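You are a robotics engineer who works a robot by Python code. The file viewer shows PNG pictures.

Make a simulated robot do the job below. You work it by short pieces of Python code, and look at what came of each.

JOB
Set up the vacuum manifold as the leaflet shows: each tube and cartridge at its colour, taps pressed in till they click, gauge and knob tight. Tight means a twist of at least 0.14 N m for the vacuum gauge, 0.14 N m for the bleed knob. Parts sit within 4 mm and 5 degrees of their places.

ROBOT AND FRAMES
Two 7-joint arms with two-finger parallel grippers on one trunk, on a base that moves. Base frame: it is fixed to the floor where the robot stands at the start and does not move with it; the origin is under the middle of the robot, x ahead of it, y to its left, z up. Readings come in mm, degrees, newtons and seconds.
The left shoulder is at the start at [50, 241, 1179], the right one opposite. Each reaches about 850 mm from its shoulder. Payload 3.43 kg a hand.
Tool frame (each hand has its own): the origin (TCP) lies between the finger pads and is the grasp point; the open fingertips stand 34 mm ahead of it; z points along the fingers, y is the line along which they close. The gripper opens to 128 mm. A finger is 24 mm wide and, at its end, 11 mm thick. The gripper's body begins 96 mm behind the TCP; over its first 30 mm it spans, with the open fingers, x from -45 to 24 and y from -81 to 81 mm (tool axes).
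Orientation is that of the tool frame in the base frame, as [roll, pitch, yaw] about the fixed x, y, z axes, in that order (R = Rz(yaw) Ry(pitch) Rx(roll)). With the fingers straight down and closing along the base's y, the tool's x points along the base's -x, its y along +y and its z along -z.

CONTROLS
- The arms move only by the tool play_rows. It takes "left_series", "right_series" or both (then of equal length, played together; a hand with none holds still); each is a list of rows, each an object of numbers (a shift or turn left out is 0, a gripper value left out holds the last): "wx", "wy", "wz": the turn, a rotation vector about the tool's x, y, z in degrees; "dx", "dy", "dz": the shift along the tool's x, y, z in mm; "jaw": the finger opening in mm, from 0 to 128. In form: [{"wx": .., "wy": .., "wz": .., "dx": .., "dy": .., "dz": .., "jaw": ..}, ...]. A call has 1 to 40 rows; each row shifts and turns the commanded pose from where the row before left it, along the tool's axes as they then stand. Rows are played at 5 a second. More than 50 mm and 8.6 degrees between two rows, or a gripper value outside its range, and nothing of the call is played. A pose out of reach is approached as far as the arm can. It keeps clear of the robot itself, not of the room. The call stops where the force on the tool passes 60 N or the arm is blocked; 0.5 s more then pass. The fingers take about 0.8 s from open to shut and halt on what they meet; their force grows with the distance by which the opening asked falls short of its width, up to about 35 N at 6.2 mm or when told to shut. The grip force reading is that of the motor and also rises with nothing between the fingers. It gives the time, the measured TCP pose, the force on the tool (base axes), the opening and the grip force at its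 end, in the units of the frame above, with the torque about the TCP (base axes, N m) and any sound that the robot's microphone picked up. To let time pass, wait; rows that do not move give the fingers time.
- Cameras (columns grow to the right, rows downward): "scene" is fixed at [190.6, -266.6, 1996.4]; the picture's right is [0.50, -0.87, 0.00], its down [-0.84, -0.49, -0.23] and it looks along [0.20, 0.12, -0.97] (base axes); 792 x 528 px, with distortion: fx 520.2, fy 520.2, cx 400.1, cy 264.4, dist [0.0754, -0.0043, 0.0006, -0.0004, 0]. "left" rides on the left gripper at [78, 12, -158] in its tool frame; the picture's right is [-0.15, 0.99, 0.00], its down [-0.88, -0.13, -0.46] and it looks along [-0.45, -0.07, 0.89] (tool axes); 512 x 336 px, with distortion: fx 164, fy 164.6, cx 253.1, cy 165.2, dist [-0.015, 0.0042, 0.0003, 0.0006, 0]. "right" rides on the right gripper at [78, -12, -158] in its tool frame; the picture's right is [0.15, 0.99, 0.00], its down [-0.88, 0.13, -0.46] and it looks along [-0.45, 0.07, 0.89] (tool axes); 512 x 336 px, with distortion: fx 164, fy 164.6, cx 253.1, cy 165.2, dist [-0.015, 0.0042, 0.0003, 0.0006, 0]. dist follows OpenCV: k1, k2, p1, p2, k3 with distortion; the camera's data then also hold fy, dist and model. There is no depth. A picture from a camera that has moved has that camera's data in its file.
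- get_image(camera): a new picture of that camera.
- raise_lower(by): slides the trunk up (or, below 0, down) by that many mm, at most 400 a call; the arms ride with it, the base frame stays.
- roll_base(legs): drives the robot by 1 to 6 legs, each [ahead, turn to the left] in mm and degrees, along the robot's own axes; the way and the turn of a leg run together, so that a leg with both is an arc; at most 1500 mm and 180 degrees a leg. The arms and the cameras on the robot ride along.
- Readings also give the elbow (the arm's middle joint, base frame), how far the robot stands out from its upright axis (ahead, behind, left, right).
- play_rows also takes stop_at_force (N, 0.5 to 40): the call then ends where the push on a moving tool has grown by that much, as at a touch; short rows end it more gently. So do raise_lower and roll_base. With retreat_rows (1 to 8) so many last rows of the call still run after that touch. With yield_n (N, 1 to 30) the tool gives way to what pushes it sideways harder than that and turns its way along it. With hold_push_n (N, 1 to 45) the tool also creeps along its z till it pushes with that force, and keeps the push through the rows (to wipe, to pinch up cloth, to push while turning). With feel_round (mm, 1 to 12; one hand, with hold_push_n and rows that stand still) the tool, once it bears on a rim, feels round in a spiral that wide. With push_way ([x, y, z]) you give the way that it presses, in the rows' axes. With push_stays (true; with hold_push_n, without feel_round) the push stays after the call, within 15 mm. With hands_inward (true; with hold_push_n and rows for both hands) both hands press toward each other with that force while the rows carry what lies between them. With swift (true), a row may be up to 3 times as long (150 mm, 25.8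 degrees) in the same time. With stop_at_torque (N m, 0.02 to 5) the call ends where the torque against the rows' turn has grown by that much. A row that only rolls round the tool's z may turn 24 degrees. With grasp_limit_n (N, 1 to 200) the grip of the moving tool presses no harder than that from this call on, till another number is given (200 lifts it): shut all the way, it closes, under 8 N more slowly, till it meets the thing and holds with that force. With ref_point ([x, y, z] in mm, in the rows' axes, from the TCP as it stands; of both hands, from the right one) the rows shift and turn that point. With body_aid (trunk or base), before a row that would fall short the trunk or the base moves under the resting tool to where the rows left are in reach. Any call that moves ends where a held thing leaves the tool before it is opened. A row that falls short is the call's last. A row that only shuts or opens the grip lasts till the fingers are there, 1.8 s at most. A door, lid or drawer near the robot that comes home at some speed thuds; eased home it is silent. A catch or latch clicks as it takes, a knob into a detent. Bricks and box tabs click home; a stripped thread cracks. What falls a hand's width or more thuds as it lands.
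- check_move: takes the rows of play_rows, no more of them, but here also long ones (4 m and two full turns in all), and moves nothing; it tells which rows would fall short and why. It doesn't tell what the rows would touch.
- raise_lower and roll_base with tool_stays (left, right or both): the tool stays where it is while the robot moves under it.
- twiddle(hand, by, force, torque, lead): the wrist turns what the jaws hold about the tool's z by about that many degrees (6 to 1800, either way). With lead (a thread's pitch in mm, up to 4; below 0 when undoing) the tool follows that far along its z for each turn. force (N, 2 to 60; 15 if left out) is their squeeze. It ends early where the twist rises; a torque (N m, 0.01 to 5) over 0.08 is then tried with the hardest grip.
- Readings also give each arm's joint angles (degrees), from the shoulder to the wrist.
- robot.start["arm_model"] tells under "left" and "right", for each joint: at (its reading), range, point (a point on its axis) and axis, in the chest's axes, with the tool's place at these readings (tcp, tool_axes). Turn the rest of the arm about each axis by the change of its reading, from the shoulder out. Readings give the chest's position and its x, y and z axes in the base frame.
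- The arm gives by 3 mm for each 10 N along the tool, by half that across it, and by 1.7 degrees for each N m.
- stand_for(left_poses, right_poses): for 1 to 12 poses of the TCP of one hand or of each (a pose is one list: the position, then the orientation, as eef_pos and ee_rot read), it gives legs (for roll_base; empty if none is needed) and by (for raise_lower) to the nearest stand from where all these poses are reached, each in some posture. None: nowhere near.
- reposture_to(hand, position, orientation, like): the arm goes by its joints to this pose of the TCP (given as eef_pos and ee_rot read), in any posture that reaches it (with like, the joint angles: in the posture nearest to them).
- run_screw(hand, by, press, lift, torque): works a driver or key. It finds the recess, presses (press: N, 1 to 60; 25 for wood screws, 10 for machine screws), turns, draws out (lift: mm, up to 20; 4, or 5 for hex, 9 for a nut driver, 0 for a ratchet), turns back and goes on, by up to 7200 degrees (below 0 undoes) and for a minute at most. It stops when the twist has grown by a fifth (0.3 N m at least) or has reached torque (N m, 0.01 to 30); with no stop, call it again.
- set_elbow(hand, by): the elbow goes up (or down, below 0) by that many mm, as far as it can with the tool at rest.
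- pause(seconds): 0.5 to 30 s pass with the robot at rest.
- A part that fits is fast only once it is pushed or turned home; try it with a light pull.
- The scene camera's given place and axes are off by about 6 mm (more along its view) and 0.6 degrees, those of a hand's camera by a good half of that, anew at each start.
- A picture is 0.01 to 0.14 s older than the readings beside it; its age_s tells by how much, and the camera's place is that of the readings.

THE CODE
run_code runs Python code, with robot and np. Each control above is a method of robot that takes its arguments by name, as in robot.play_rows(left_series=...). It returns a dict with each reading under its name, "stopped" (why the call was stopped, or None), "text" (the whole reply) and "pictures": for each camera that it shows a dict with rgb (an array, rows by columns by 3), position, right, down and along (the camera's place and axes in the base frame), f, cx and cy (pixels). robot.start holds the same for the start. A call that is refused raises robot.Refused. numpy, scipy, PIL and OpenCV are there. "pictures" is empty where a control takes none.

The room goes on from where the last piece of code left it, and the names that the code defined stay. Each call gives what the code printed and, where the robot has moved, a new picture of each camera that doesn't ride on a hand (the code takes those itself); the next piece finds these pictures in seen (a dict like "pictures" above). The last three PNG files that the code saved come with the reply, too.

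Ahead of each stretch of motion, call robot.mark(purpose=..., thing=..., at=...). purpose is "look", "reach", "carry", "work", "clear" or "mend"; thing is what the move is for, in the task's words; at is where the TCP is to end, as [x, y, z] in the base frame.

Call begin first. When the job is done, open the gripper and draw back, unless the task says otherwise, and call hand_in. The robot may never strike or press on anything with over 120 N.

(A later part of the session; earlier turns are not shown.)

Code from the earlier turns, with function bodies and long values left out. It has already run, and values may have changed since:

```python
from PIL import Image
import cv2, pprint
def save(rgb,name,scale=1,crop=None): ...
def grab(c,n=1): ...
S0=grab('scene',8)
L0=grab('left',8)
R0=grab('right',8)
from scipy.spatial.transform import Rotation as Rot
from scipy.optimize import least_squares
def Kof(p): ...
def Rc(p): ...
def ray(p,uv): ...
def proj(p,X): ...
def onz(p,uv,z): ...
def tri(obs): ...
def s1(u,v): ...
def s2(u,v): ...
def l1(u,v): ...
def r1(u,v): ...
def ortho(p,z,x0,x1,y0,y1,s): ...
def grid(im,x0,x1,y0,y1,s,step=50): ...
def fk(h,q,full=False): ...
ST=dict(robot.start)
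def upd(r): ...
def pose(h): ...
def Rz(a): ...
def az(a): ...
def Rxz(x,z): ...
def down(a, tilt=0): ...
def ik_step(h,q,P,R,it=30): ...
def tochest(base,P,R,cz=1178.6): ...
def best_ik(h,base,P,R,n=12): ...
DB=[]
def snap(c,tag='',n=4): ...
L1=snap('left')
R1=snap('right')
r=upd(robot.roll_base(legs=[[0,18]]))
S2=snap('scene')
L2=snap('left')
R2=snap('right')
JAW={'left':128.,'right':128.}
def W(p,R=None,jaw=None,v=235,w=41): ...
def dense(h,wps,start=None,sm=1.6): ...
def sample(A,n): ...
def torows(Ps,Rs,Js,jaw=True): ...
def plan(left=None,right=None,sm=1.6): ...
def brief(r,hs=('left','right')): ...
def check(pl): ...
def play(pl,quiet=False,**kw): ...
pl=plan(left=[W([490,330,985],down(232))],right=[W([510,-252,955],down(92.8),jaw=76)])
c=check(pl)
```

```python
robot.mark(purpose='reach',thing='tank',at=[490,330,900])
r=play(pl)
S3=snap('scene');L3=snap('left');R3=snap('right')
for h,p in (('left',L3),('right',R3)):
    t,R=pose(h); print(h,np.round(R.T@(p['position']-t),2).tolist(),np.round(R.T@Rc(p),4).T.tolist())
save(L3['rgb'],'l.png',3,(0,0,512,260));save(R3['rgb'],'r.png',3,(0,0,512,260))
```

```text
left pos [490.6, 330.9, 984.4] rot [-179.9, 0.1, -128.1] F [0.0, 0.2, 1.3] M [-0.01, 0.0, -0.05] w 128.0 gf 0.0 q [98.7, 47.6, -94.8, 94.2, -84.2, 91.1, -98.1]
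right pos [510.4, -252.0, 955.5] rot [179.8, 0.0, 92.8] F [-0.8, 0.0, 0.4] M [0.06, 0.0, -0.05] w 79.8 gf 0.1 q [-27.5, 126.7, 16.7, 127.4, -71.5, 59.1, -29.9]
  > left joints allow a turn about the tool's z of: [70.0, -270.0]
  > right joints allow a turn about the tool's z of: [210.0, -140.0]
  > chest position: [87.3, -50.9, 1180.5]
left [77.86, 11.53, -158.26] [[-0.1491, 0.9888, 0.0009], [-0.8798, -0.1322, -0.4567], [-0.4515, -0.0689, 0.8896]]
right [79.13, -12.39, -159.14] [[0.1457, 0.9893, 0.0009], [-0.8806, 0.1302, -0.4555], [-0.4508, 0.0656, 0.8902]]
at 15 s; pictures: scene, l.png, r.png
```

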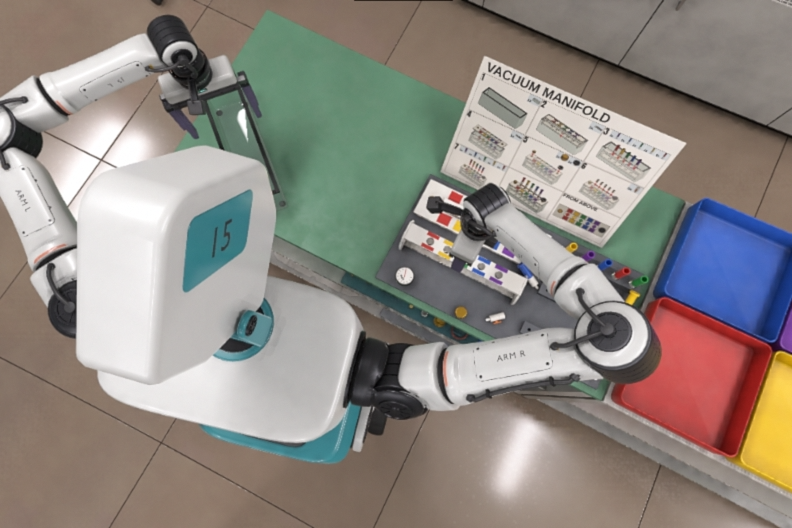

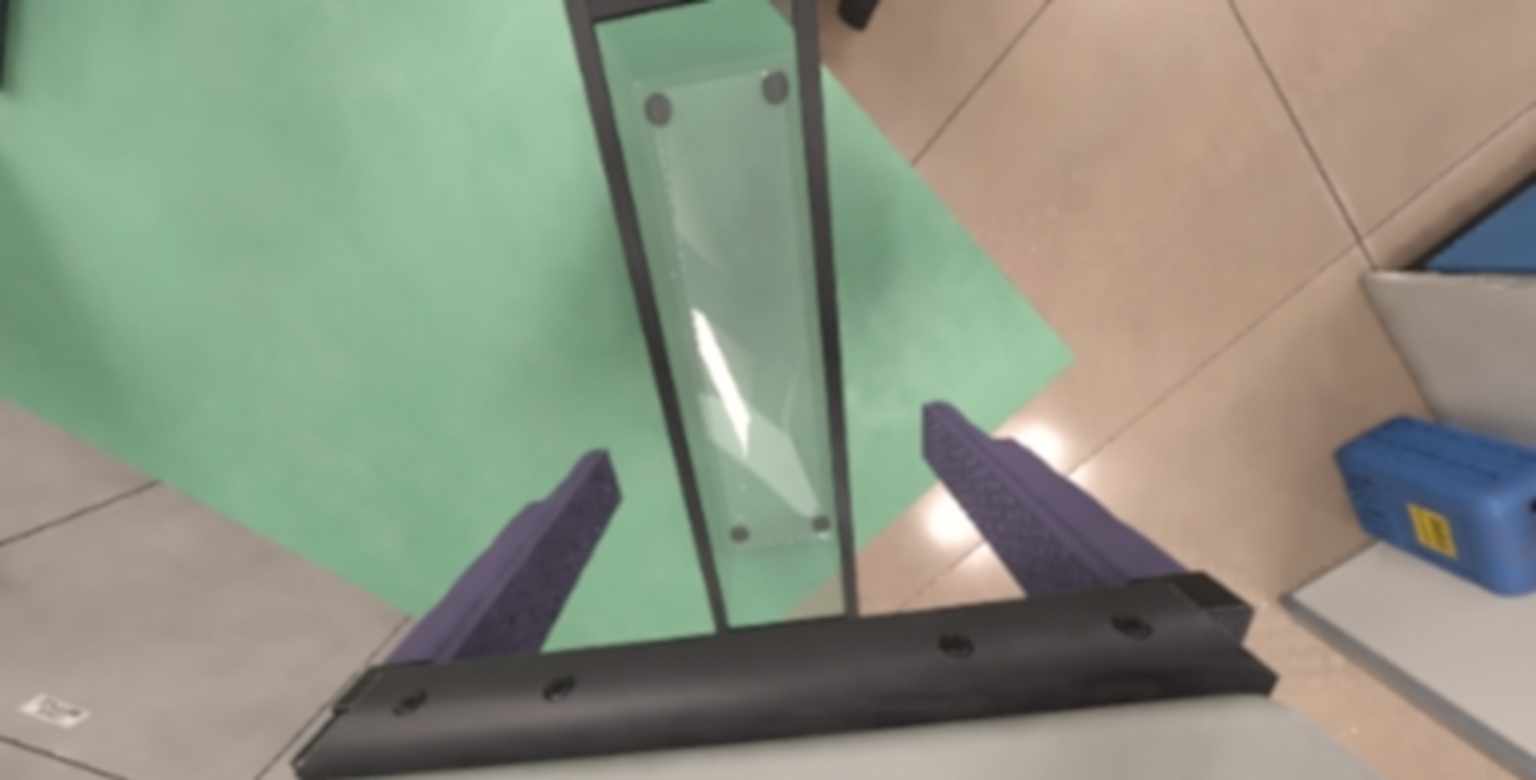

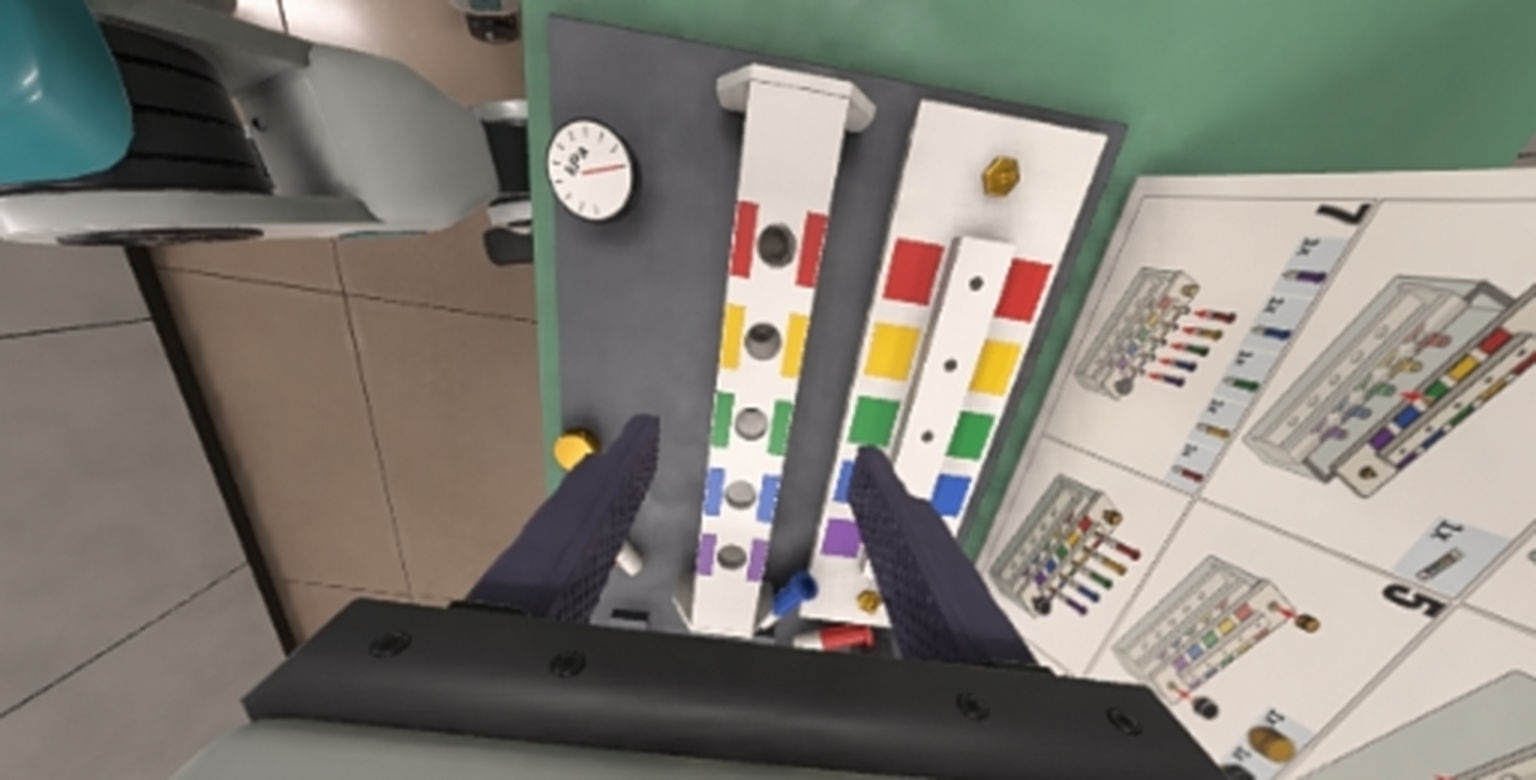

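```python
MNT={}
for h in ('left','right'):
    ps=[p for p in DB if p['cam']==h]
    MNT[h]=(np.array([78,12 if h=='left' else -12,-158.]),Rot.from_matrix([p['R'].T@Rc(p) for p in ps]).mean().as_matrix())
CAL={c:np.zeros(6) for c in ('scene','left','right')}
PN={}
def toolpose(p):
    if 'tp' not in p:
        m,M=MNT[p['cam']]; R2_=Rc(p)@M.T
        R=Rot.from_matrix([p['R'],p['R'],R2_]).mean().as_matrix()
        t=.75*p['tcp']+.25*(p['position']-R@m); p['tp']=(t,R)
    return p['tp']
def campose(p,cal=None,pn=None):
    cal=CAL[p['cam']] if cal is None else cal
    dR=Rot.from_rotvec(cal[3:],degrees=True).as_matrix()
    if p['cam']=='scene': return p['position']+cal[:3],Rc(p)@dR
    t,R=toolpose(p); m,M=MNT[p['cam']]
    pn=PN.get(p['id'],np.zeros(6)) if pn is None else pn
    t=t+pn[:3]; R=Rot.from_rotvec(pn[3:],degrees=True).as_matrix()@R
    return t+R@(m+cal[:3]),R@M@dR
def pj(p,Y):
    x=Y[...,0]/Y[...,2];y=Y[...,1]/Y[...,2];k1,k2,p1,p2,k3=p['dist'];r2=x*x+y*y;d=1+k1*r2+k2*r2*r2
    return np.stack([p['f']*(x*d+2*p1*x*y+p2*(r2+2*x*x))+p['cx'],p['fy']*(y*d+p1*(r2+2*y*y)+2*p2*x*y)+p['cy']],-1)
def proj(p,X):
    o,R=campose(p); return pj(p,(np.atleast_2d(np.array(X,float))-o)@R)
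def ray(p,uv):
    n=cv2.undistortPointsIter(np.array([[uv]],float),Kof(p),np.array(p['dist'],float),None,None,(3,50,1e-9))[0,0]
    o,R=campose(p); d=R@np.array([n[0],n[1],1.]); return o,d/np.linalg.norm(d)
def patch(p,X,ex,ey,hx,hy,s=3):
    a=np.arange(-hx,hx+1e-6,1/s);b=np.arange(-hy,hy+1e-6,1/s);B,A=np.meshgrid(b,a)
    G=np.array(X)+A[...,None]*ex+B[...,None]*ey
    uv=proj(p,G.reshape(-1,3)).reshape(*A.shape,2).astype(np.float32)
    return cv2.remap(p['rgb'].astype(np.float32),uv[...,0],uv[...,1],cv2.INTER_CUBIC),G
from scipy import ndimage as ndi
def blob(p,X,kind,hx,hy,yaw=0,it=3):
    X=np.array(X,float); ex,ey=az(yaw),az(yaw+90)
    for _ in range(it):
        im,G=patch(p,X,ex,ey,hx,hy)
        if kind=='dark': f=-im.mean(2)
        elif kind=='bright': f=im.mean(2)
        elif kind=='col': f=-im.min(2)
        elif kind=='sat': f=im.max(2)-im.min(2)
        edge=np.r_[f[0],f[-1],f[:,0],f[:,-1]]; bg=np.median(edge)
        c=tuple(np.array(f.shape)//2); n0,n1=f.shape
        sub=f[n0//4:3*n0//4,n1//4:3*n1//4]; pk=np.percentile(sub,95)
        lab,n=ndi.label(f>(bg+pk)/2)
        if n==0: return None
        ids=lab[n0//4:3*n0//4,n1//4:3*n1//4]; ids=ids[ids>0]
        if len(ids)==0: return None
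        m=lab==np.bincount(ids).argmax(); X=G[m].mean(0)
    touch=m[0].any() or m[-1].any() or m[:,0].any() or m[:,-1].any()
    return dict(X=X,uv=proj(p,X)[0],area=m.sum()/9,touch=touch,con=pk-bg)
def r3(u,v): return (u/3-.5+1/6,v/3-.5+1/6)
PT={};KIND={}
cols=['red','yel','grn','blu','pur']
for c,uv in zip(cols,[(976,283),(950,365),(927,436)]): print(c,onz(R3,r3(*uv),830))
for c,uv in zip(cols,[(776,245),(762,341),(751,423),(740,493),(731,556)]): print(c,onz(R3,r3(*uv),860))
for uv in [(657,109),(775,88),(739,534),(821,523)]: print('foot',onz(L3,r3(*uv),797))
b=(370,700,-420,-60,3.5)
save(grid(ortho(R3,860,*b),*b),'o.png')
b=(330,660,190,510,3)
save(grid(ortho(L3,898,*b),*b),'o2.png')
```

```text
red [ 611.4 -169.9  830. ]
yel [ 613.5 -213.5  830. ]
grn [ 615.3 -256.8  830. ]
red [ 502.1 -173.2  860. ]
yel [ 504.1 -216.4  860. ]
grn [ 506.6 -259.4  860. ]
blu [ 508.2 -302.   860. ]
pur [ 510.3 -345.8  860. ]
foot [423.9 186.9 797. ]
foot [371.4 229.  797. ]
foot [599.4 409.3 797. ]
foot [545.9 450.6 797. ]
at 15 s; pictures: o.png, o2.png
```

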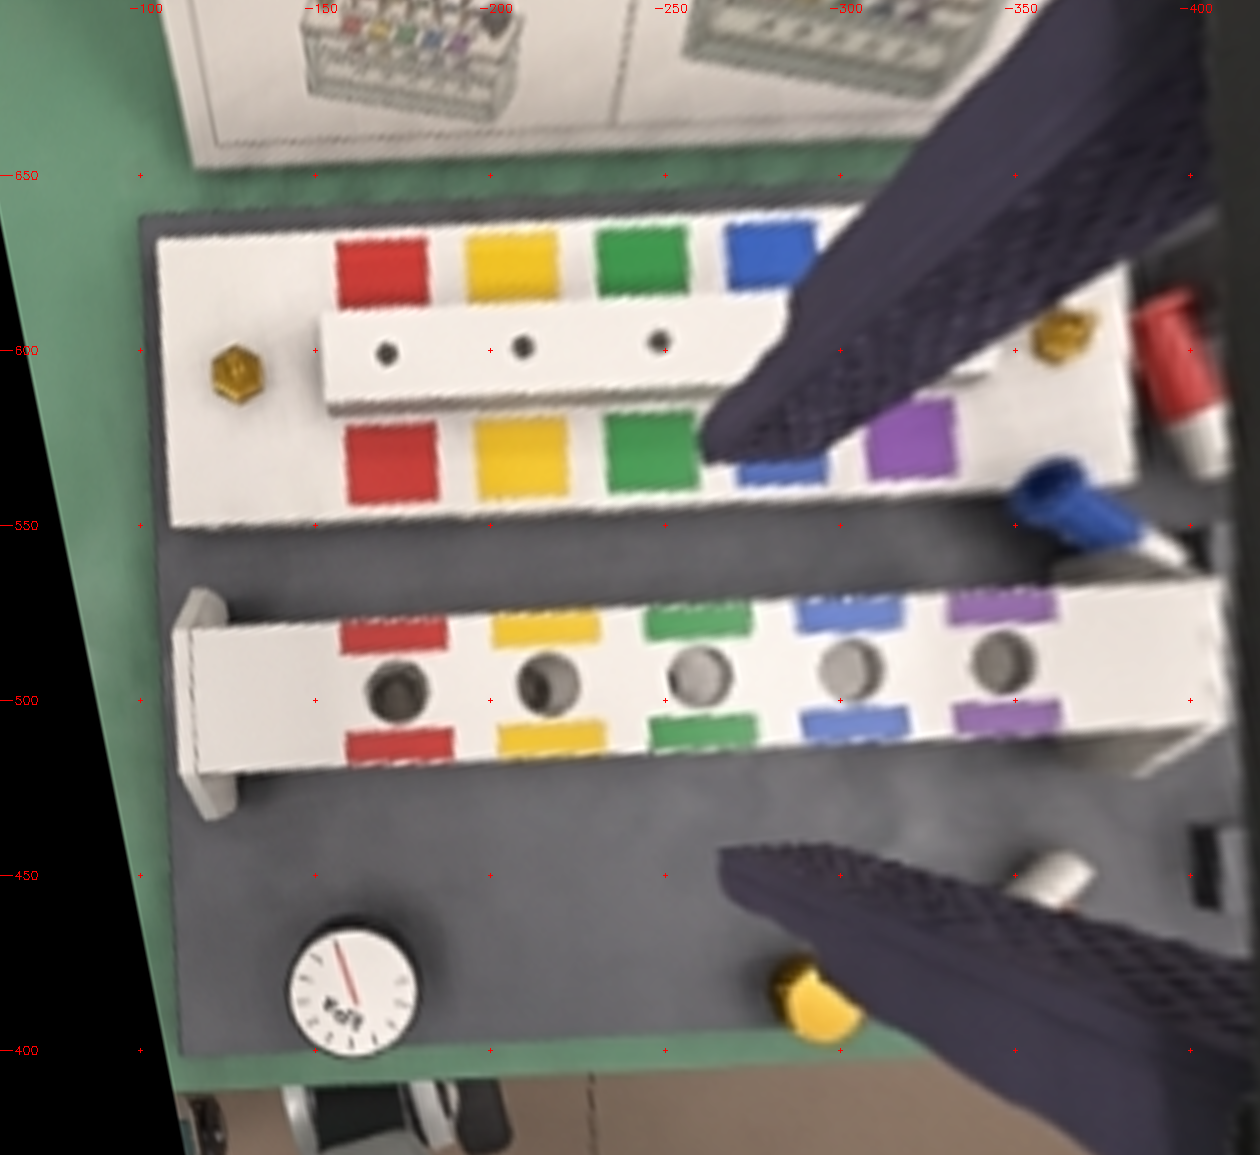

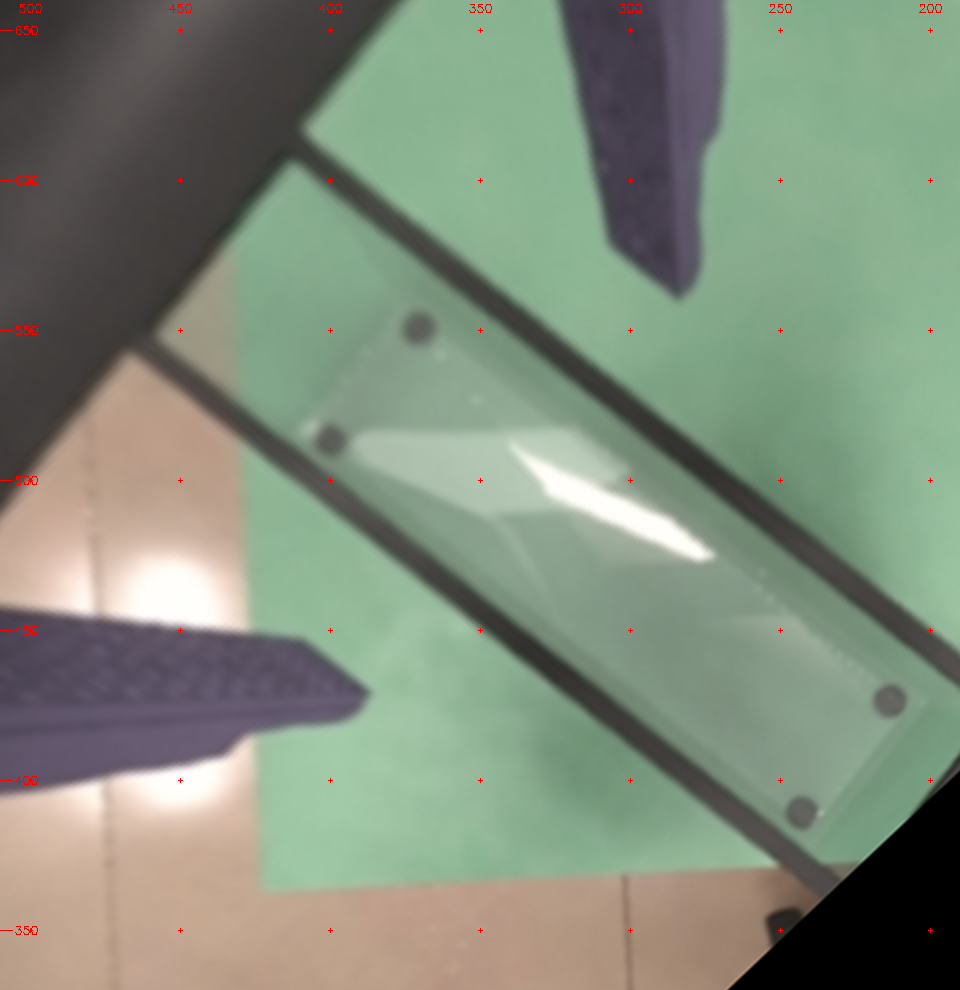

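```python
YK=92.7
def kit(c,a,b,z): # a along red direction, b away from robot
    v=np.array([c[0],c[1],0])+az(YK)*a+az(YK-90)*b; v[2]=z; return v
for i,c in enumerate(cols):
    a=(2-i)*43.2
    PT['lidF'+c]=kit((615.3,-256.8),a,-32,815);KIND['lidF'+c]=('col',21,19)
    PT['lidB'+c]=kit((615.3,-256.8),a,32,815);KIND['lidB'+c]=('col',21,19)
    PT['lidH'+c]=kit((615.3,-256.8),a,0,830);KIND['lidH'+c]=('dark',9,9)
    PT['rackF'+c]=kit((506.6,-259.4),a,-16,860);KIND['rackF'+c]=('sat',21,9)
    PT['rackB'+c]=kit((506.6,-259.4),a,16,860);KIND['rackB'+c]=('sat',21,9)
    PT['ts%d'%i]=kit((447.6,-462),-i*40,0,815);KIND['ts%d'%i]=('dark',8,8)
    PT['cs%d'%i]=kit((547.9,-457),-i*40,0,815);KIND['cs%d'%i]=('dark',8,8)
for k in ('ts2','ts3','cs2'): PT.pop(k)
for i,x in enumerate([(423.9,186.9),(371.4,229),(599.4,409.3),(545.9,450.6)]):
    PT['foot%d'%i]=np.r_[x,797];KIND['foot%d'%i]=('dark',13,13)
PT['gauge']=np.array([408,-157,845.]);KIND['gauge']=('bright',30,30)
PT['knob']=np.array([405,-310,823.]);KIND['knob']=('bright',22,22)
def show(p,name,scale=3,crop=None,pts=None,extra=None):
    im=Image.fromarray(p['rgb']); crop=crop or (0,0,im.width,im.height if p['cam']=='scene' else 240)
    crop=tuple(int(c) for c in crop)
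    im=np.array(im.crop(crop).resize((int((crop[2]-crop[0])*scale),int((crop[3]-crop[1])*scale)),Image.BICUBIC))
    def T(uv): return (int(round((uv[0]-crop[0]+.5)*scale-.5)),int(round((uv[1]-crop[1]+.5)*scale-.5)))
    if pts is not None:
        for uv in proj(p,pts):
            if np.abs(uv).max()<2000: cv2.drawMarker(im,T(uv),(255,0,255),0,7,1)
    for uv in (extra or []): cv2.circle(im,T(uv),4,(0,255,255),1)
    if name: Image.fromarray(im).save(name)
    return im
OBS={}
def collect(p,keys=None,tol=6):
    got=[]
    for k in (keys or PT):
        if k not in KIND: continue
        uv=proj(p,PT[k])[0]; o,R=campose(p)
        if (PT[k]-o)@R[:,2]<20 or not(6<uv[0]<p['rgb'].shape[1]-6 and 6<uv[1]<p['rgb'].shape[0]-6): continue
        kd,hx,hy=KIND[k]; b=blob(p,PT[k],kd,hx,hy,YK)
        if b is None or b['touch'] or b['con']<18 or np.linalg.norm(b['X']-PT[k])>tol: continue
        OBS[(p['id'],k)]=b; got.append(k)
    return got
CAL['scene'][:]=0
print('R3',collect(R3),'\nL3',collect(L3))
for p in (R0,R1,R2,L0,L1,L2,S0): print(p['id'],p['cam'],len(collect(p,tol=12)))
for k in PT: print(k,[(i,round(b['area'])) for (i,kk),b in OBS.items() if kk==k])
```

```text
R3 ['lidFred', 'lidBred', 'lidHred', 'rackFred', 'rackBred', 'lidFyel', 'lidByel', 'lidHyel', 'rackFyel', 'rackByel', 'lidBgrn', 'lidHgrn', 'rackFgrn', 'rackBgrn', 'rackFblu', 'rackBblu', 'rackFpur', 'rackBpur', 'gauge'] 
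L3 ['foot0', 'foot1', 'foot2', 'foot3']
2 right 24
5 right 29
8 right 36
1 left 27
4 left 31
7 left 29
0 scene 8
lidFred [(11, 726), (2, 654), (8, 641), (1, 537), (4, 549), (7, 546)]
lidBred [(11, 693), (5, 415), (8, 584), (1, 389), (4, 529)]
lidHred [(11, 34), (2, 40), (5, 32), (8, 31), (1, 41), (4, 55), (0, 33)]
rackFred [(11, 256), (2, 296), (8, 256), (1, 269), (4, 259), (7, 270), (0, 244)]
rackBred [(11, 262), (2, 301), (8, 270), (1, 299), (4, 291), (7, 295), (0, 247)]
ts0 [(2, 40), (5, 36), (8, 32), (1, 58), (4, 52), (7, 43)]
cs0 [(2, 43), (5, 36), (8, 30), (1, 59), (4, 55)]
lidFyel [(11, 689), (2, 566), (5, 511), (8, 587), (1, 478), (4, 721), (7, 489)]
lidByel [(11, 676), (5, 468), (8, 571), (1, 282), (4, 307)]
lidHyel [(11, 35), (5, 33), (8, 28), (1, 48), (4, 56), (7, 52)]
rackFyel [(11, 258), (2, 291), (8, 252), (1, 152), (4, 262), (7, 257), (0, 247)]
rackByel [(11, 262), (2, 271), (5, 106), (8, 285), (1, 302), (4, 290), (7, 276), (0, 254)]
ts1 [(5, 35), (8, 33), (1, 56), (4, 52), (7, 42)]
cs1 [(2, 43), (5, 36), (8, 35), (1, 62), (4, 65)]
lidFgrn [(2, 668), (5, 608), (8, 644), (1, 431), (4, 536), (7, 558)]
lidBgrn [(11, 678), (8, 581), (1, 430), (4, 518), (7, 554)]
lidHgrn [(11, 33), (5, 34), (8, 31), (1, 62), (4, 58), (7, 53)]
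rackFgrn [(11, 206), (2, 244), (5, 239), (8, 216), (4, 227), (7, 211)]
rackBgrn [(11, 215), (2, 260), (5, 264), (8, 248), (4, 260), (7, 284)]
lidFblu [(2, 622), (5, 656), (8, 679), (7, 552)]
lidBblu [(8, 585), (4, 445), (7, 535)]
lidHblu [(5, 34), (8, 34), (7, 53)]
rackFblu [(11, 228), (2, 271), (5, 236), (8, 232), (1, 125), (4, 195), (7, 221)]
rackBblu [(11, 229), (2, 302), (5, 270), (8, 255), (4, 252), (7, 237)]
cs3 [(8, 31), (1, 68), (0, 29)]
lidFpur [(2, 657), (5, 642), (8, 669), (7, 594)]
lidBpur [(5, 461), (8, 604), (7, 418)]
lidHpur [(5, 25), (8, 32), (7, 53)]
rackFpur [(11, 206), (2, 238), (5, 240), (8, 232), (1, 192), (4, 175), (7, 188)]
rackBpur [(11, 210), (2, 272), (5, 274), (8, 263), (4, 251), (7, 258)]
ts4 [(2, 37), (5, 37), (8, 31), (1, 41), (0, 30)]
cs4 [(8, 29), (1, 63), (4, 58)]
foot0 [(10, 181), (2, 178), (5, 183), (8, 176), (1, 181), (4, 174), (7, 173)]
foot1 [(10, 174), (2, 166), (5, 170), (8, 159), (1, 179), (4, 192), (7, 193)]
foot2 [(10, 180), (2, 118), (5, 100), (8, 160), (4, 153)]
foot3 [(10, 162), (2, 200), (1, 175), (4, 173), (7, 162)]
gauge [(11, 1049), (5, 1117), (8, 1099), (1, 1171), (4, 1119), (7, 1117), (0, 1134)]
knob [(5, 305), (1, 424), (4, 405), (7, 411)]
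at 15 s; pictures: none, as the robot has not moved
```

```python
from scipy.sparse import lil_matrix
def good(i,k,b):
    if k.startswith(('lidB','lidF')): return k.startswith('lidF') and b.get('area',700)>585 and not(i==4 and k=='lidFyel')
    if k.startswith(('rackF','rackB')): return b.get('area',250)>185
    if k=='knob': return False
    return True
FIX={}  # extra residual hooks
def BA(verbose=True):
    obs=[(i,k,b) for (i,k),b in OBS.items() if good(i,k,b)]
    cnt={}
    for i,k,b in obs: cnt[k]=cnt.get(k,0)+1
    obs=[o for o in obs if cnt[o[1]]>1]
    keys=sorted({o[1] for o in obs}); ids=sorted({o[0] for o in obs if DB[o[0]]['cam']!='scene'}); cams=['scene','left','right']
    x0=np.r_[np.concatenate([CAL[c] for c in cams]),np.concatenate([PN.get(i,np.zeros(6)) for i in ids]),np.concatenate([PT[k] for k in keys])]
    ki={k:j for j,k in enumerate(keys)}; byim={}
    for i,k,b in obs: byim.setdefault(i,[]).append((ki[k],b['uv'],b.get('sig',.2 if k[:4] not in('lidF','rack') else .3)))
    byim={i:(np.array([a[0] for a in v]),np.array([a[1] for a in v]),np.array([a[2] for a in v])) for i,v in byim.items()}
    n1=18+6*len(ids)
    def res(x,rob=True):
        cal={c:x[6*j:6*j+6] for j,c in enumerate(cams)}; pn={i:x[18+6*j:24+6*j] for j,i in enumerate(ids)}; X=x[n1:].reshape(-1,3); out=[]
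        for i,(kk,uv,sg) in byim.items():
            p=DB[i]; o,R=campose(p,cal[p['cam']],pn.get(i)); e=(pj(p,(X[kk]-o)@R)-uv)/sg[:,None]
            if rob:
                n=np.linalg.norm(e,axis=1,keepdims=True)+1e-9; e=e*np.sqrt(4*np.log1p(n*n/4))/n
            out.append(e.ravel())
        out.append(cal['scene']/[5,5,8,.5,.5,.5])
        for c in cams[1:]: out.append(cal[c]/[2.5,2.5,2.5,.3,.3,.3])
        for i in ids: out.append(pn[i]/[.35,.35,.35,.05,.05,.05])
        for f in FIX.values(): out.append(f(cal))
        return np.concatenate(out)
    s=least_squares(res,x0,method='lm',max_nfev=20000); x=s.x
    for j,c in enumerate(cams): CAL[c]=x[6*j:6*j+6]
    for j,i in enumerate(ids): PN[i]=x[18+6*j:24+6*j]
    for k in keys: PT[k]=x[n1:].reshape(-1,3)[ki[k]]
    sd=np.sqrt(np.diag(np.linalg.inv(s.jac.T@s.jac)))
    if verbose:
        for j,c in enumerate(cams): print(c,np.round(CAL[c],2).tolist(),'+-',np.round(sd[6*j:6*j+6],2).tolist())
        print({i:round(float(np.median(np.linalg.norm(proj(DB[i],x[n1:].reshape(-1,3)[kk])-uv,axis=1))),2) for i,(kk,uv,sg) in byim.items()})
    return {k:sd[n1:].reshape(-1,3)[ki[k]] for k in keys}
for kk in [k for k in OBS if k[0]==0]: OBS.pop(kk)
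for k,uv in {'lidHred':s1(562,325),'lidHpur':s1(1023,546),'ts0':s2(233,797),'cs0':s2(378,482),'cs4':s2(913,741),'gauge':s1(243,811),'foot1':(170+515/6-.5,55+948/6-.5)}.items(): OBS[(0,k)]=dict(uv=np.array(uv),sig=.4)
sd=BA()
OBS={}
for p in (S0,R0,R1,R2,R3,L0,L1,L2,L3): collect(p,tol=4)
sd=BA()
for k in sd: print(k,PT[k],sd[k])
```

```text
scene [0.67, -1.96, -3.15, -0.18, 0.33, 0.06] +- [4.35, 4.03, 2.77, 0.21, 0.19, 0.1]
left [-0.08, -1.34, -1.03, -0.05, -0.14, -0.09] +- [1.09, 0.82, 1.77, 0.12, 0.08, 0.08]
right [0.76, 1.35, 0.7, -0.1, 0.08, -0.02] +- [0.71, 0.66, 1.76, 0.1, 0.09, 0.08]
{11: 0.08, 10: 0.11, 2: 0.14, 5: 0.07, 8: 0.08, 1: 0.12, 4: 0.1, 7: 0.11, 0: 0.15}
scene [-1.39, -2.72, -3.26, -0.07, 0.35, 0.05] +- [3.43, 2.83, 2.21, 0.17, 0.14, 0.07]
left [-0.09, -1.4, -0.97, -0.06, -0.14, -0.1] +- [1.06, 0.79, 1.76, 0.12, 0.08, 0.08]
right [0.82, 1.5, 0.64, -0.11, 0.06, -0.04] +- [0.7, 0.64, 1.76, 0.1, 0.09, 0.08]
{0: 0.08, 2: 0.12, 5: 0.11, 8: 0.06, 11: 0.08, 1: 0.12, 4: 0.09, 7: 0.12, 10: 0.1}
cs0 [ 548.1 -455.9  822.1] [0.7 0.6 2.2]
cs1 [ 549.5 -495.6  823.7] [0.7 0.7 2.2]
cs3 [ 553.8 -575.5  822.8] [0.8 1.  2.4]
cs4 [ 555.6 -615.4  823.5] [0.8 1.1 2.4]
foot0 [425.8 186.8 801. ] [0.6 0.5 2. ]
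foot1 [373.6 228.5 800.3] [0.6 0.6 2. ]
foot2 [601.  407.5 799.9] [1.1 1.1 2.4]
foot3 [546.8 448.2 801.1] [1.1 1.4 2.6]
gauge [ 412.  -159.4  838.8] [0.4 0.4 1.9]
lidFblu [ 585.6 -297.3  824.2] [1.3 0.6 3.1]
lidFgrn [ 583.8 -255.1  824.1] [1.4 0.7 3.4]
lidFpur [ 587.6 -339.2  824.5] [1.4 0.6 3.1]
lidFred [ 579.6 -171.   823.9] [0.8 0.6 2.7]
lidHblu [ 615.4 -296.1  837.8] [0.7 0.5 2.2]
lidHgrn [ 613.3 -253.9  837.9] [0.6 0.5 2.1]
lidHpur [ 617.1 -338.   838.6] [0.7 0.5 2.2]
lidHred [ 609.5 -169.7  837.1] [0.6 0.5 2.1]
lidHyel [ 611.3 -211.8  838.2] [0.6 0.5 2.1]
rackBblu [ 525.7 -298.4  866.4] [0.5 0.5 2. ]
rackBgrn [ 523.1 -256.   867. ] [0.5 0.5 2. ]
rackBpur [ 527.5 -340.4  867.2] [0.5 0.5 2. ]
rackBred [ 519.1 -172.2  866.3] [0.5 0.5 2.1]
rackByel [ 521.2 -214.   866.7] [0.5 0.5 2.1]
rackFblu [ 494.9 -299.8  866.7] [0.5 0.5 2. ]
rackFgrn [ 492.6 -257.5  866.9] [0.5 0.5 2. ]
rackFpur [ 496.8 -341.7  867. ] [0.5 0.5 2. ]
rackFred [ 488.8 -173.8  865.7] [0.5 0.5 2.1]
rackFyel [ 490.8 -215.5  866.2] [0.5 0.5 2.1]
ts0 [ 447.8 -460.7  820.1] [0.5 0.6 2. ]
ts1 [ 449.7 -500.6  820.6] [0.6 0.7 2.1]
ts4 [ 455.7 -620.7  820.4] [0.7 1.  2.3]
at 15 s; pictures: none, as the robot has not moved
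```

```python
def tool2w(p,X):
    t,R=toolpose(p); pn=PN.get(p['id'],np.zeros(6)); R=Rot.from_rotvec(pn[3:],degrees=True).as_matrix()@R
    return t+pn[:3]+np.array(X,float)@R.T
def plane(p,O,eu,ev,ur,vr,s=5,step=10,tool=False):
    # picture of the plane O+u*eu+v*ev ; u to the right, v upward
    u=np.arange(ur[0],ur[1],1/s);v=np.arange(vr[1],vr[0],-1/s);U,V=np.meshgrid(u,v)
    G=np.array(O,float)+U[...,None]*np.array(eu,float)+V[...,None]*np.array(ev,float)
    if tool: G=tool2w(p,G)
    uv=proj(p,G.reshape(-1,3)).reshape(*U.shape,2).astype(np.float32)
    im=cv2.remap(p['rgb'],uv[...,0],uv[...,1],cv2.INTER_CUBIC)
    for a in np.arange(np.ceil(ur[0]/step)*step,ur[1],step):
        x=int(round((a-ur[0])*s)); cv2.putText(im,'%d'%a,(x-8,10),0,.33,(255,0,255),1)
        for b in np.arange(np.ceil(vr[0]/step)*step,vr[1],step):
            cv2.drawMarker(im,(x,int(round((vr[1]-b)*s))),(255,0,255),0,9 if a==0 or b==0 else 3,1)
    for b in np.arange(np.ceil(vr[0]/step)*step,vr[1],step): cv2.putText(im,'%d'%b,(0,int((vr[1]-b)*s)+3),0,.33,(255,0,255),1)
    return im
def tile(ims,name,nc=None):
    nc=nc or len(ims); rows=[]
    for i in range(0,len(ims),nc):
        r=ims[i:i+nc]; H=max(a.shape[0] for a in r); rows.append(np.hstack([np.pad(a,((0,H-a.shape[0]),(0,4),(0,0))) for a in r]))
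    Wd=max(a.shape[1] for a in rows); Image.fromarray(np.vstack([np.pad(a,((0,4),(0,Wd-a.shape[1]),(0,0))) for a in rows])).save(name)
ims=[]
for p in (L3,R1):
    for sg in(1,-1): ims.append(plane(p,[0,sg*64,0],[1,0,0],[0,0,1],(-30,30),(-70,50),6,tool=True))
for p in (L3,R1):
    ims.append(plane(p,[12,0,0],[0,1,0],[0,0,1],(50,110),(-70,50),6,tool=True))
    ims.append(plane(p,[12,0,0],[0,1,0],[0,0,1],(-110,-50),(-70,50),6,tool=True))
tile(ims,'f.png',4)
TC=np.mean([PT['foot%d'%i] for i in range(4)],0); d=PT['foot2']+PT['foot3']-PT['foot0']-PT['foot1']; TY=np.degrees(np.arctan2(d[1],d[0])); print(TC,TY)
ims=[plane(p,[TC[0],TC[1],901],az(TY),az(TY+90),(-180,180),(-60,60),4) for p in (L3,L1,L0)]
tile(ims,'t.png',1)
```

```text
[486.8 317.8 800.6] 51.64729232227458
at 15 s; pictures: f.png, t.png
```

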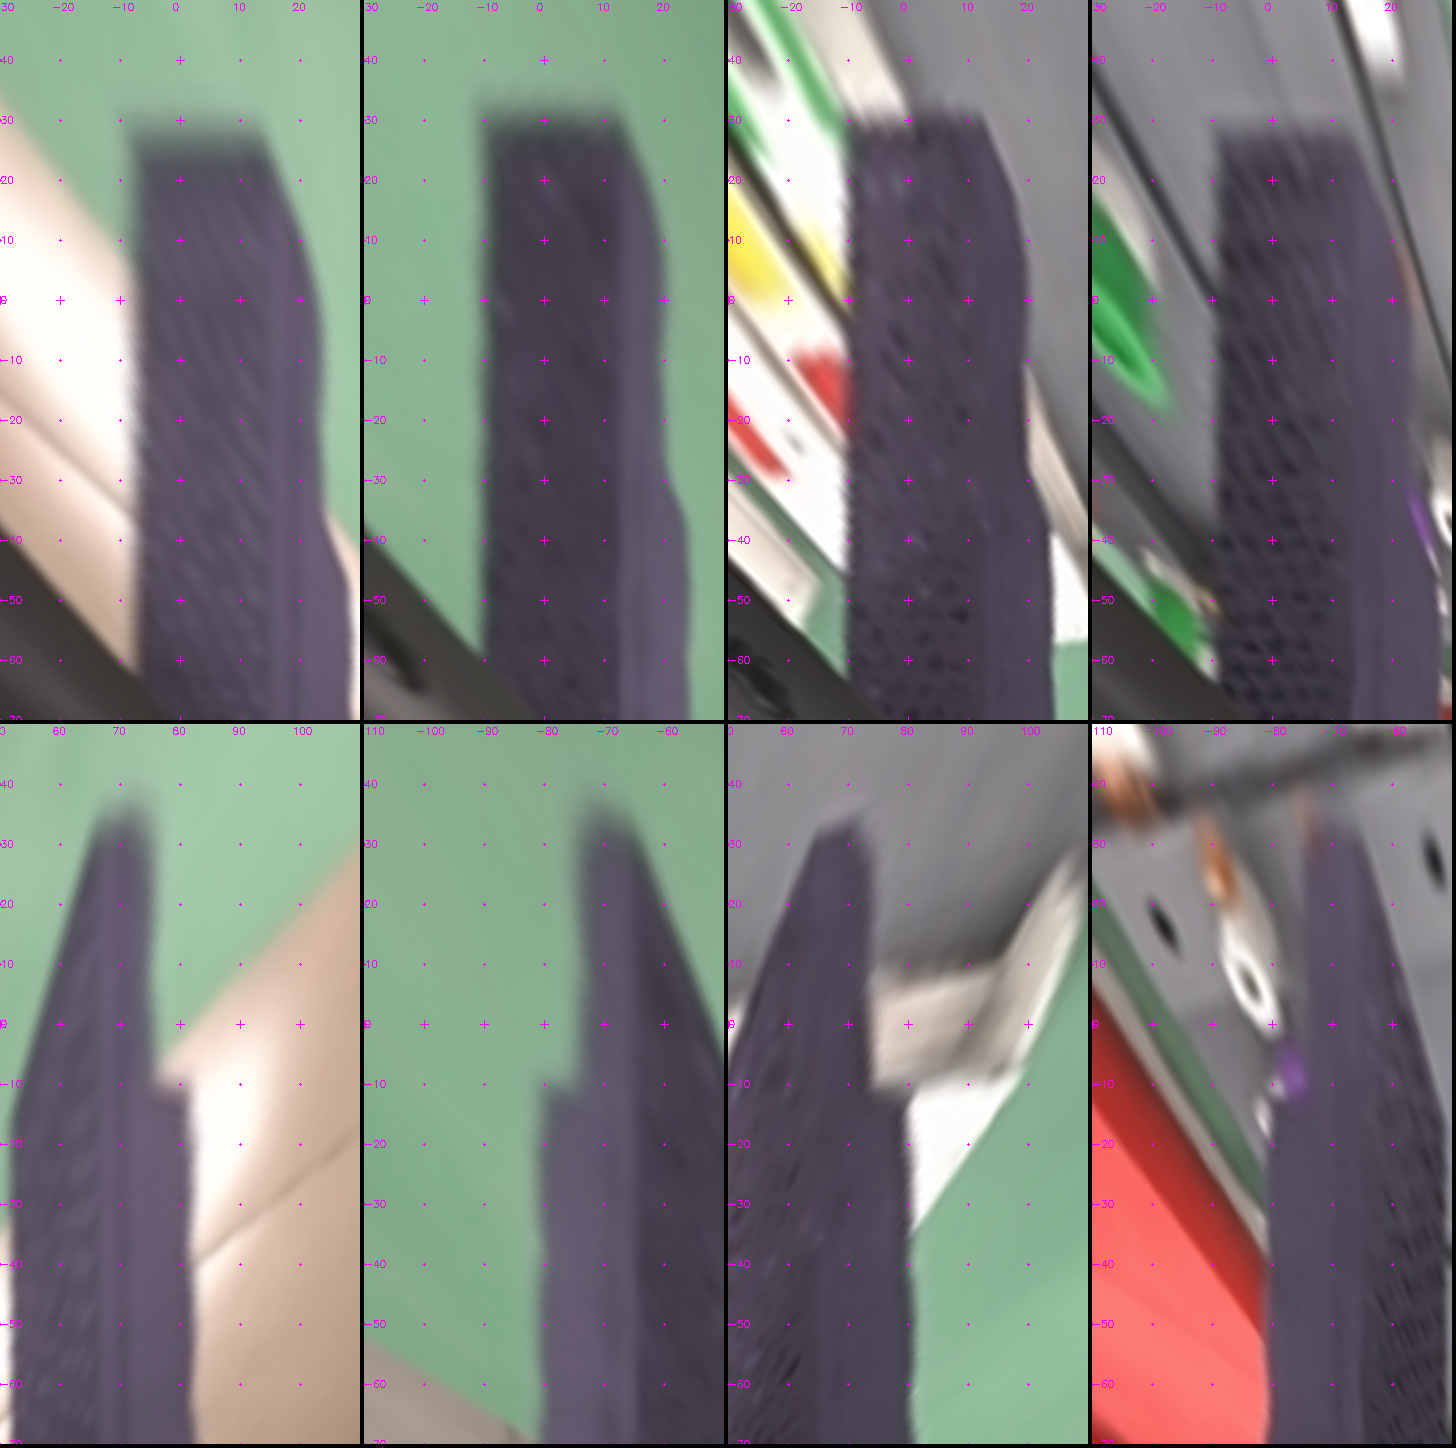

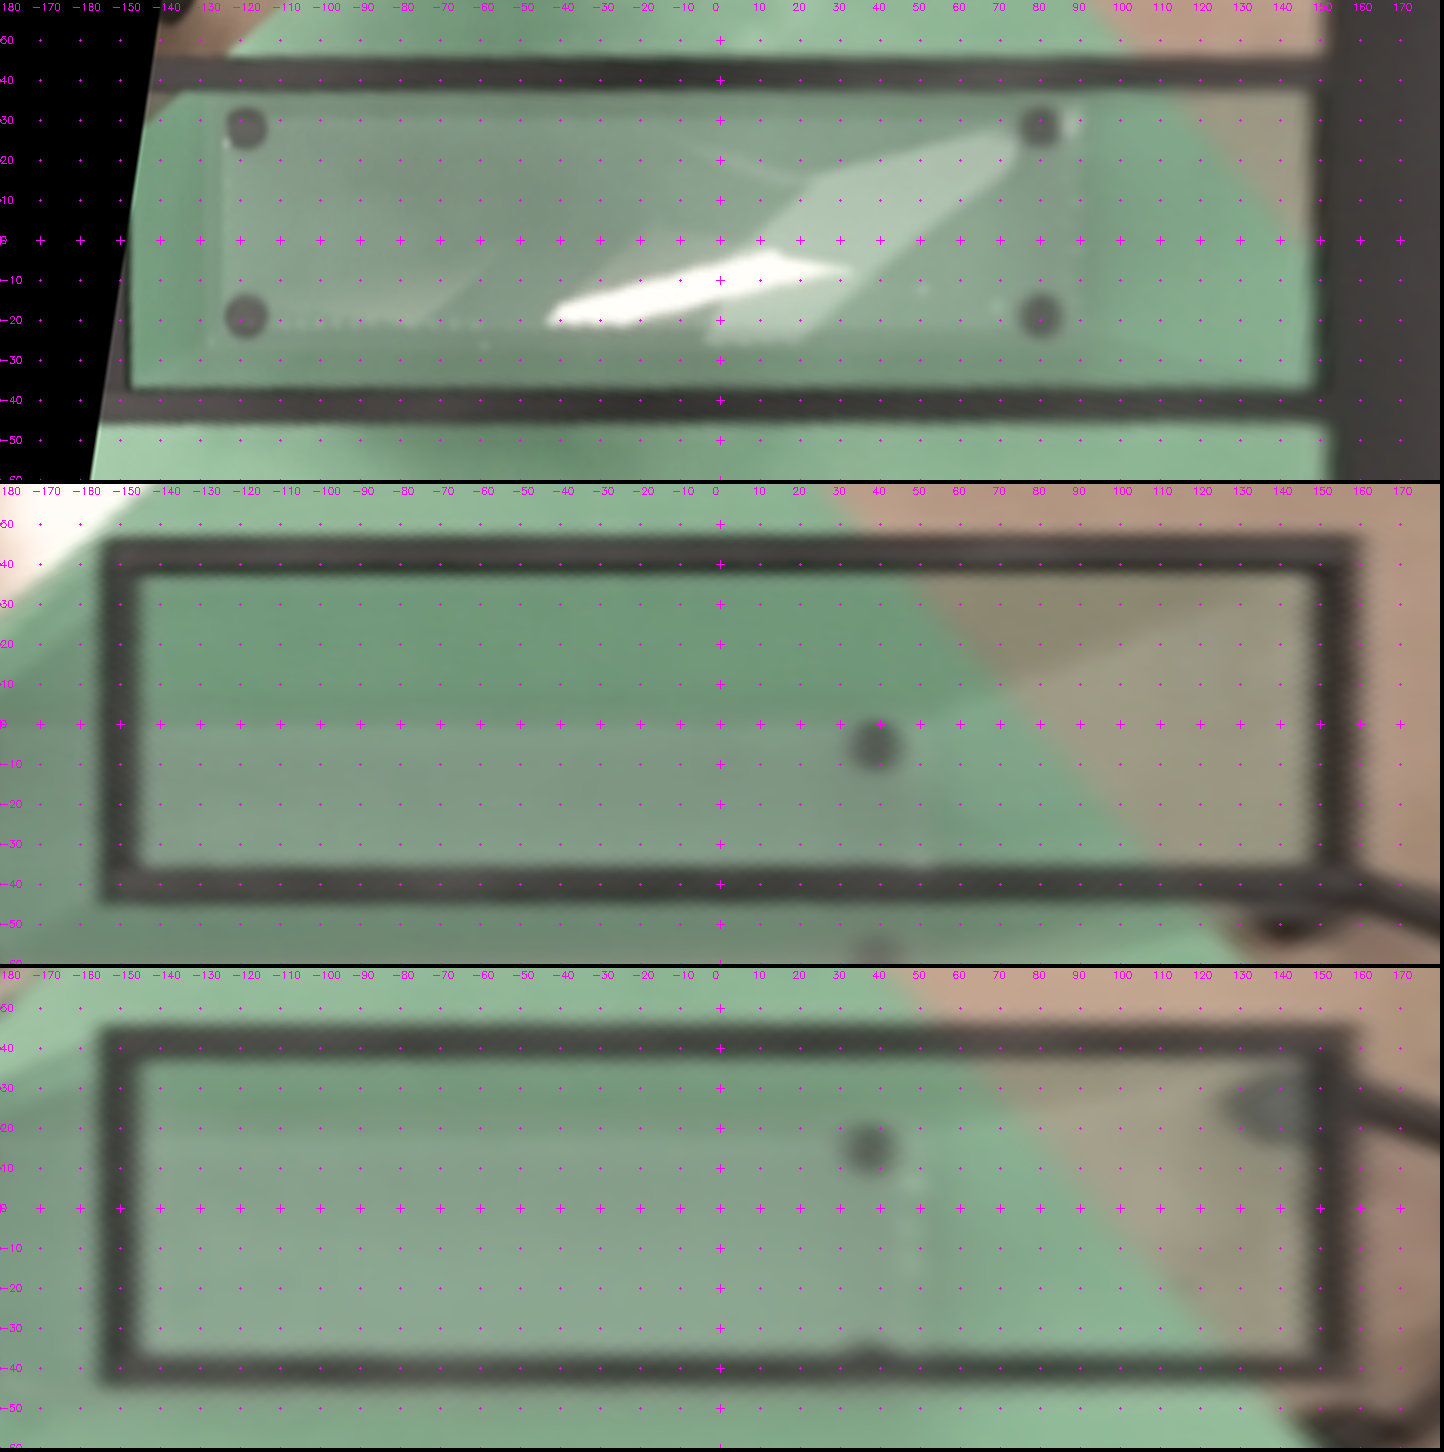

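```python
ims=[plane(p,[0,0,811],[0,-1,0],[1,0,0],(360,670),(390,700),2.4,20) for p in (S0,S2,R1,R2)]
tile(ims,'a.png',2)
# leaflet plane
lf={}
lf['BL']=tri([(S0,(441,171.3)),(R3,r3(1140,177)),(R2,(682/2.5,490/2.5)),(L2,(539/2.5,428/2.5))])
lf['BR']=tri([(S0,(601.7,247.3)),(R2,(362/2.5,391/2.5)),(L2,(243/2.5,407/2.5))])
lf['TR']=tri([(S0,(686,142.6)),(L2,(80/2.5,649/2.5))])
print(lf)
BL,BR,TR=[lf[k][0] for k in('BL','BR','TR')]
LU=(BR-BL)/np.linalg.norm(BR-BL); LV=TR-BR; LV-=LU*(LV@LU); print(np.linalg.norm(BR-BL),np.linalg.norm(LV)); LV/=np.linalg.norm(LV)
tile([plane(R3,BL,LU,LV,(0,290),(0,200),5,100)],'b.png')
```

```text
{'BL': (array([ 690.7, -101.4,  797.7]), [array([-1.1, -0.1]), array([-1.9,  0. ]), array([-0.6,  0.5]), array([-0.2,  0.3])]), 'BR': (array([ 709. , -524.1,  807.2]), [array([ 0.6, -0.4]), array([ 0.9, -0.3]), array([-0.5,  0. ])]), 'TR': (array([ 859.3, -515.2, 1066.2]), [array([ 0. , -0.3]), array([-0.1, -0.2])])}
423.1976723058441 299.5201647887167
at 15 s; pictures: a.png, b.png
```

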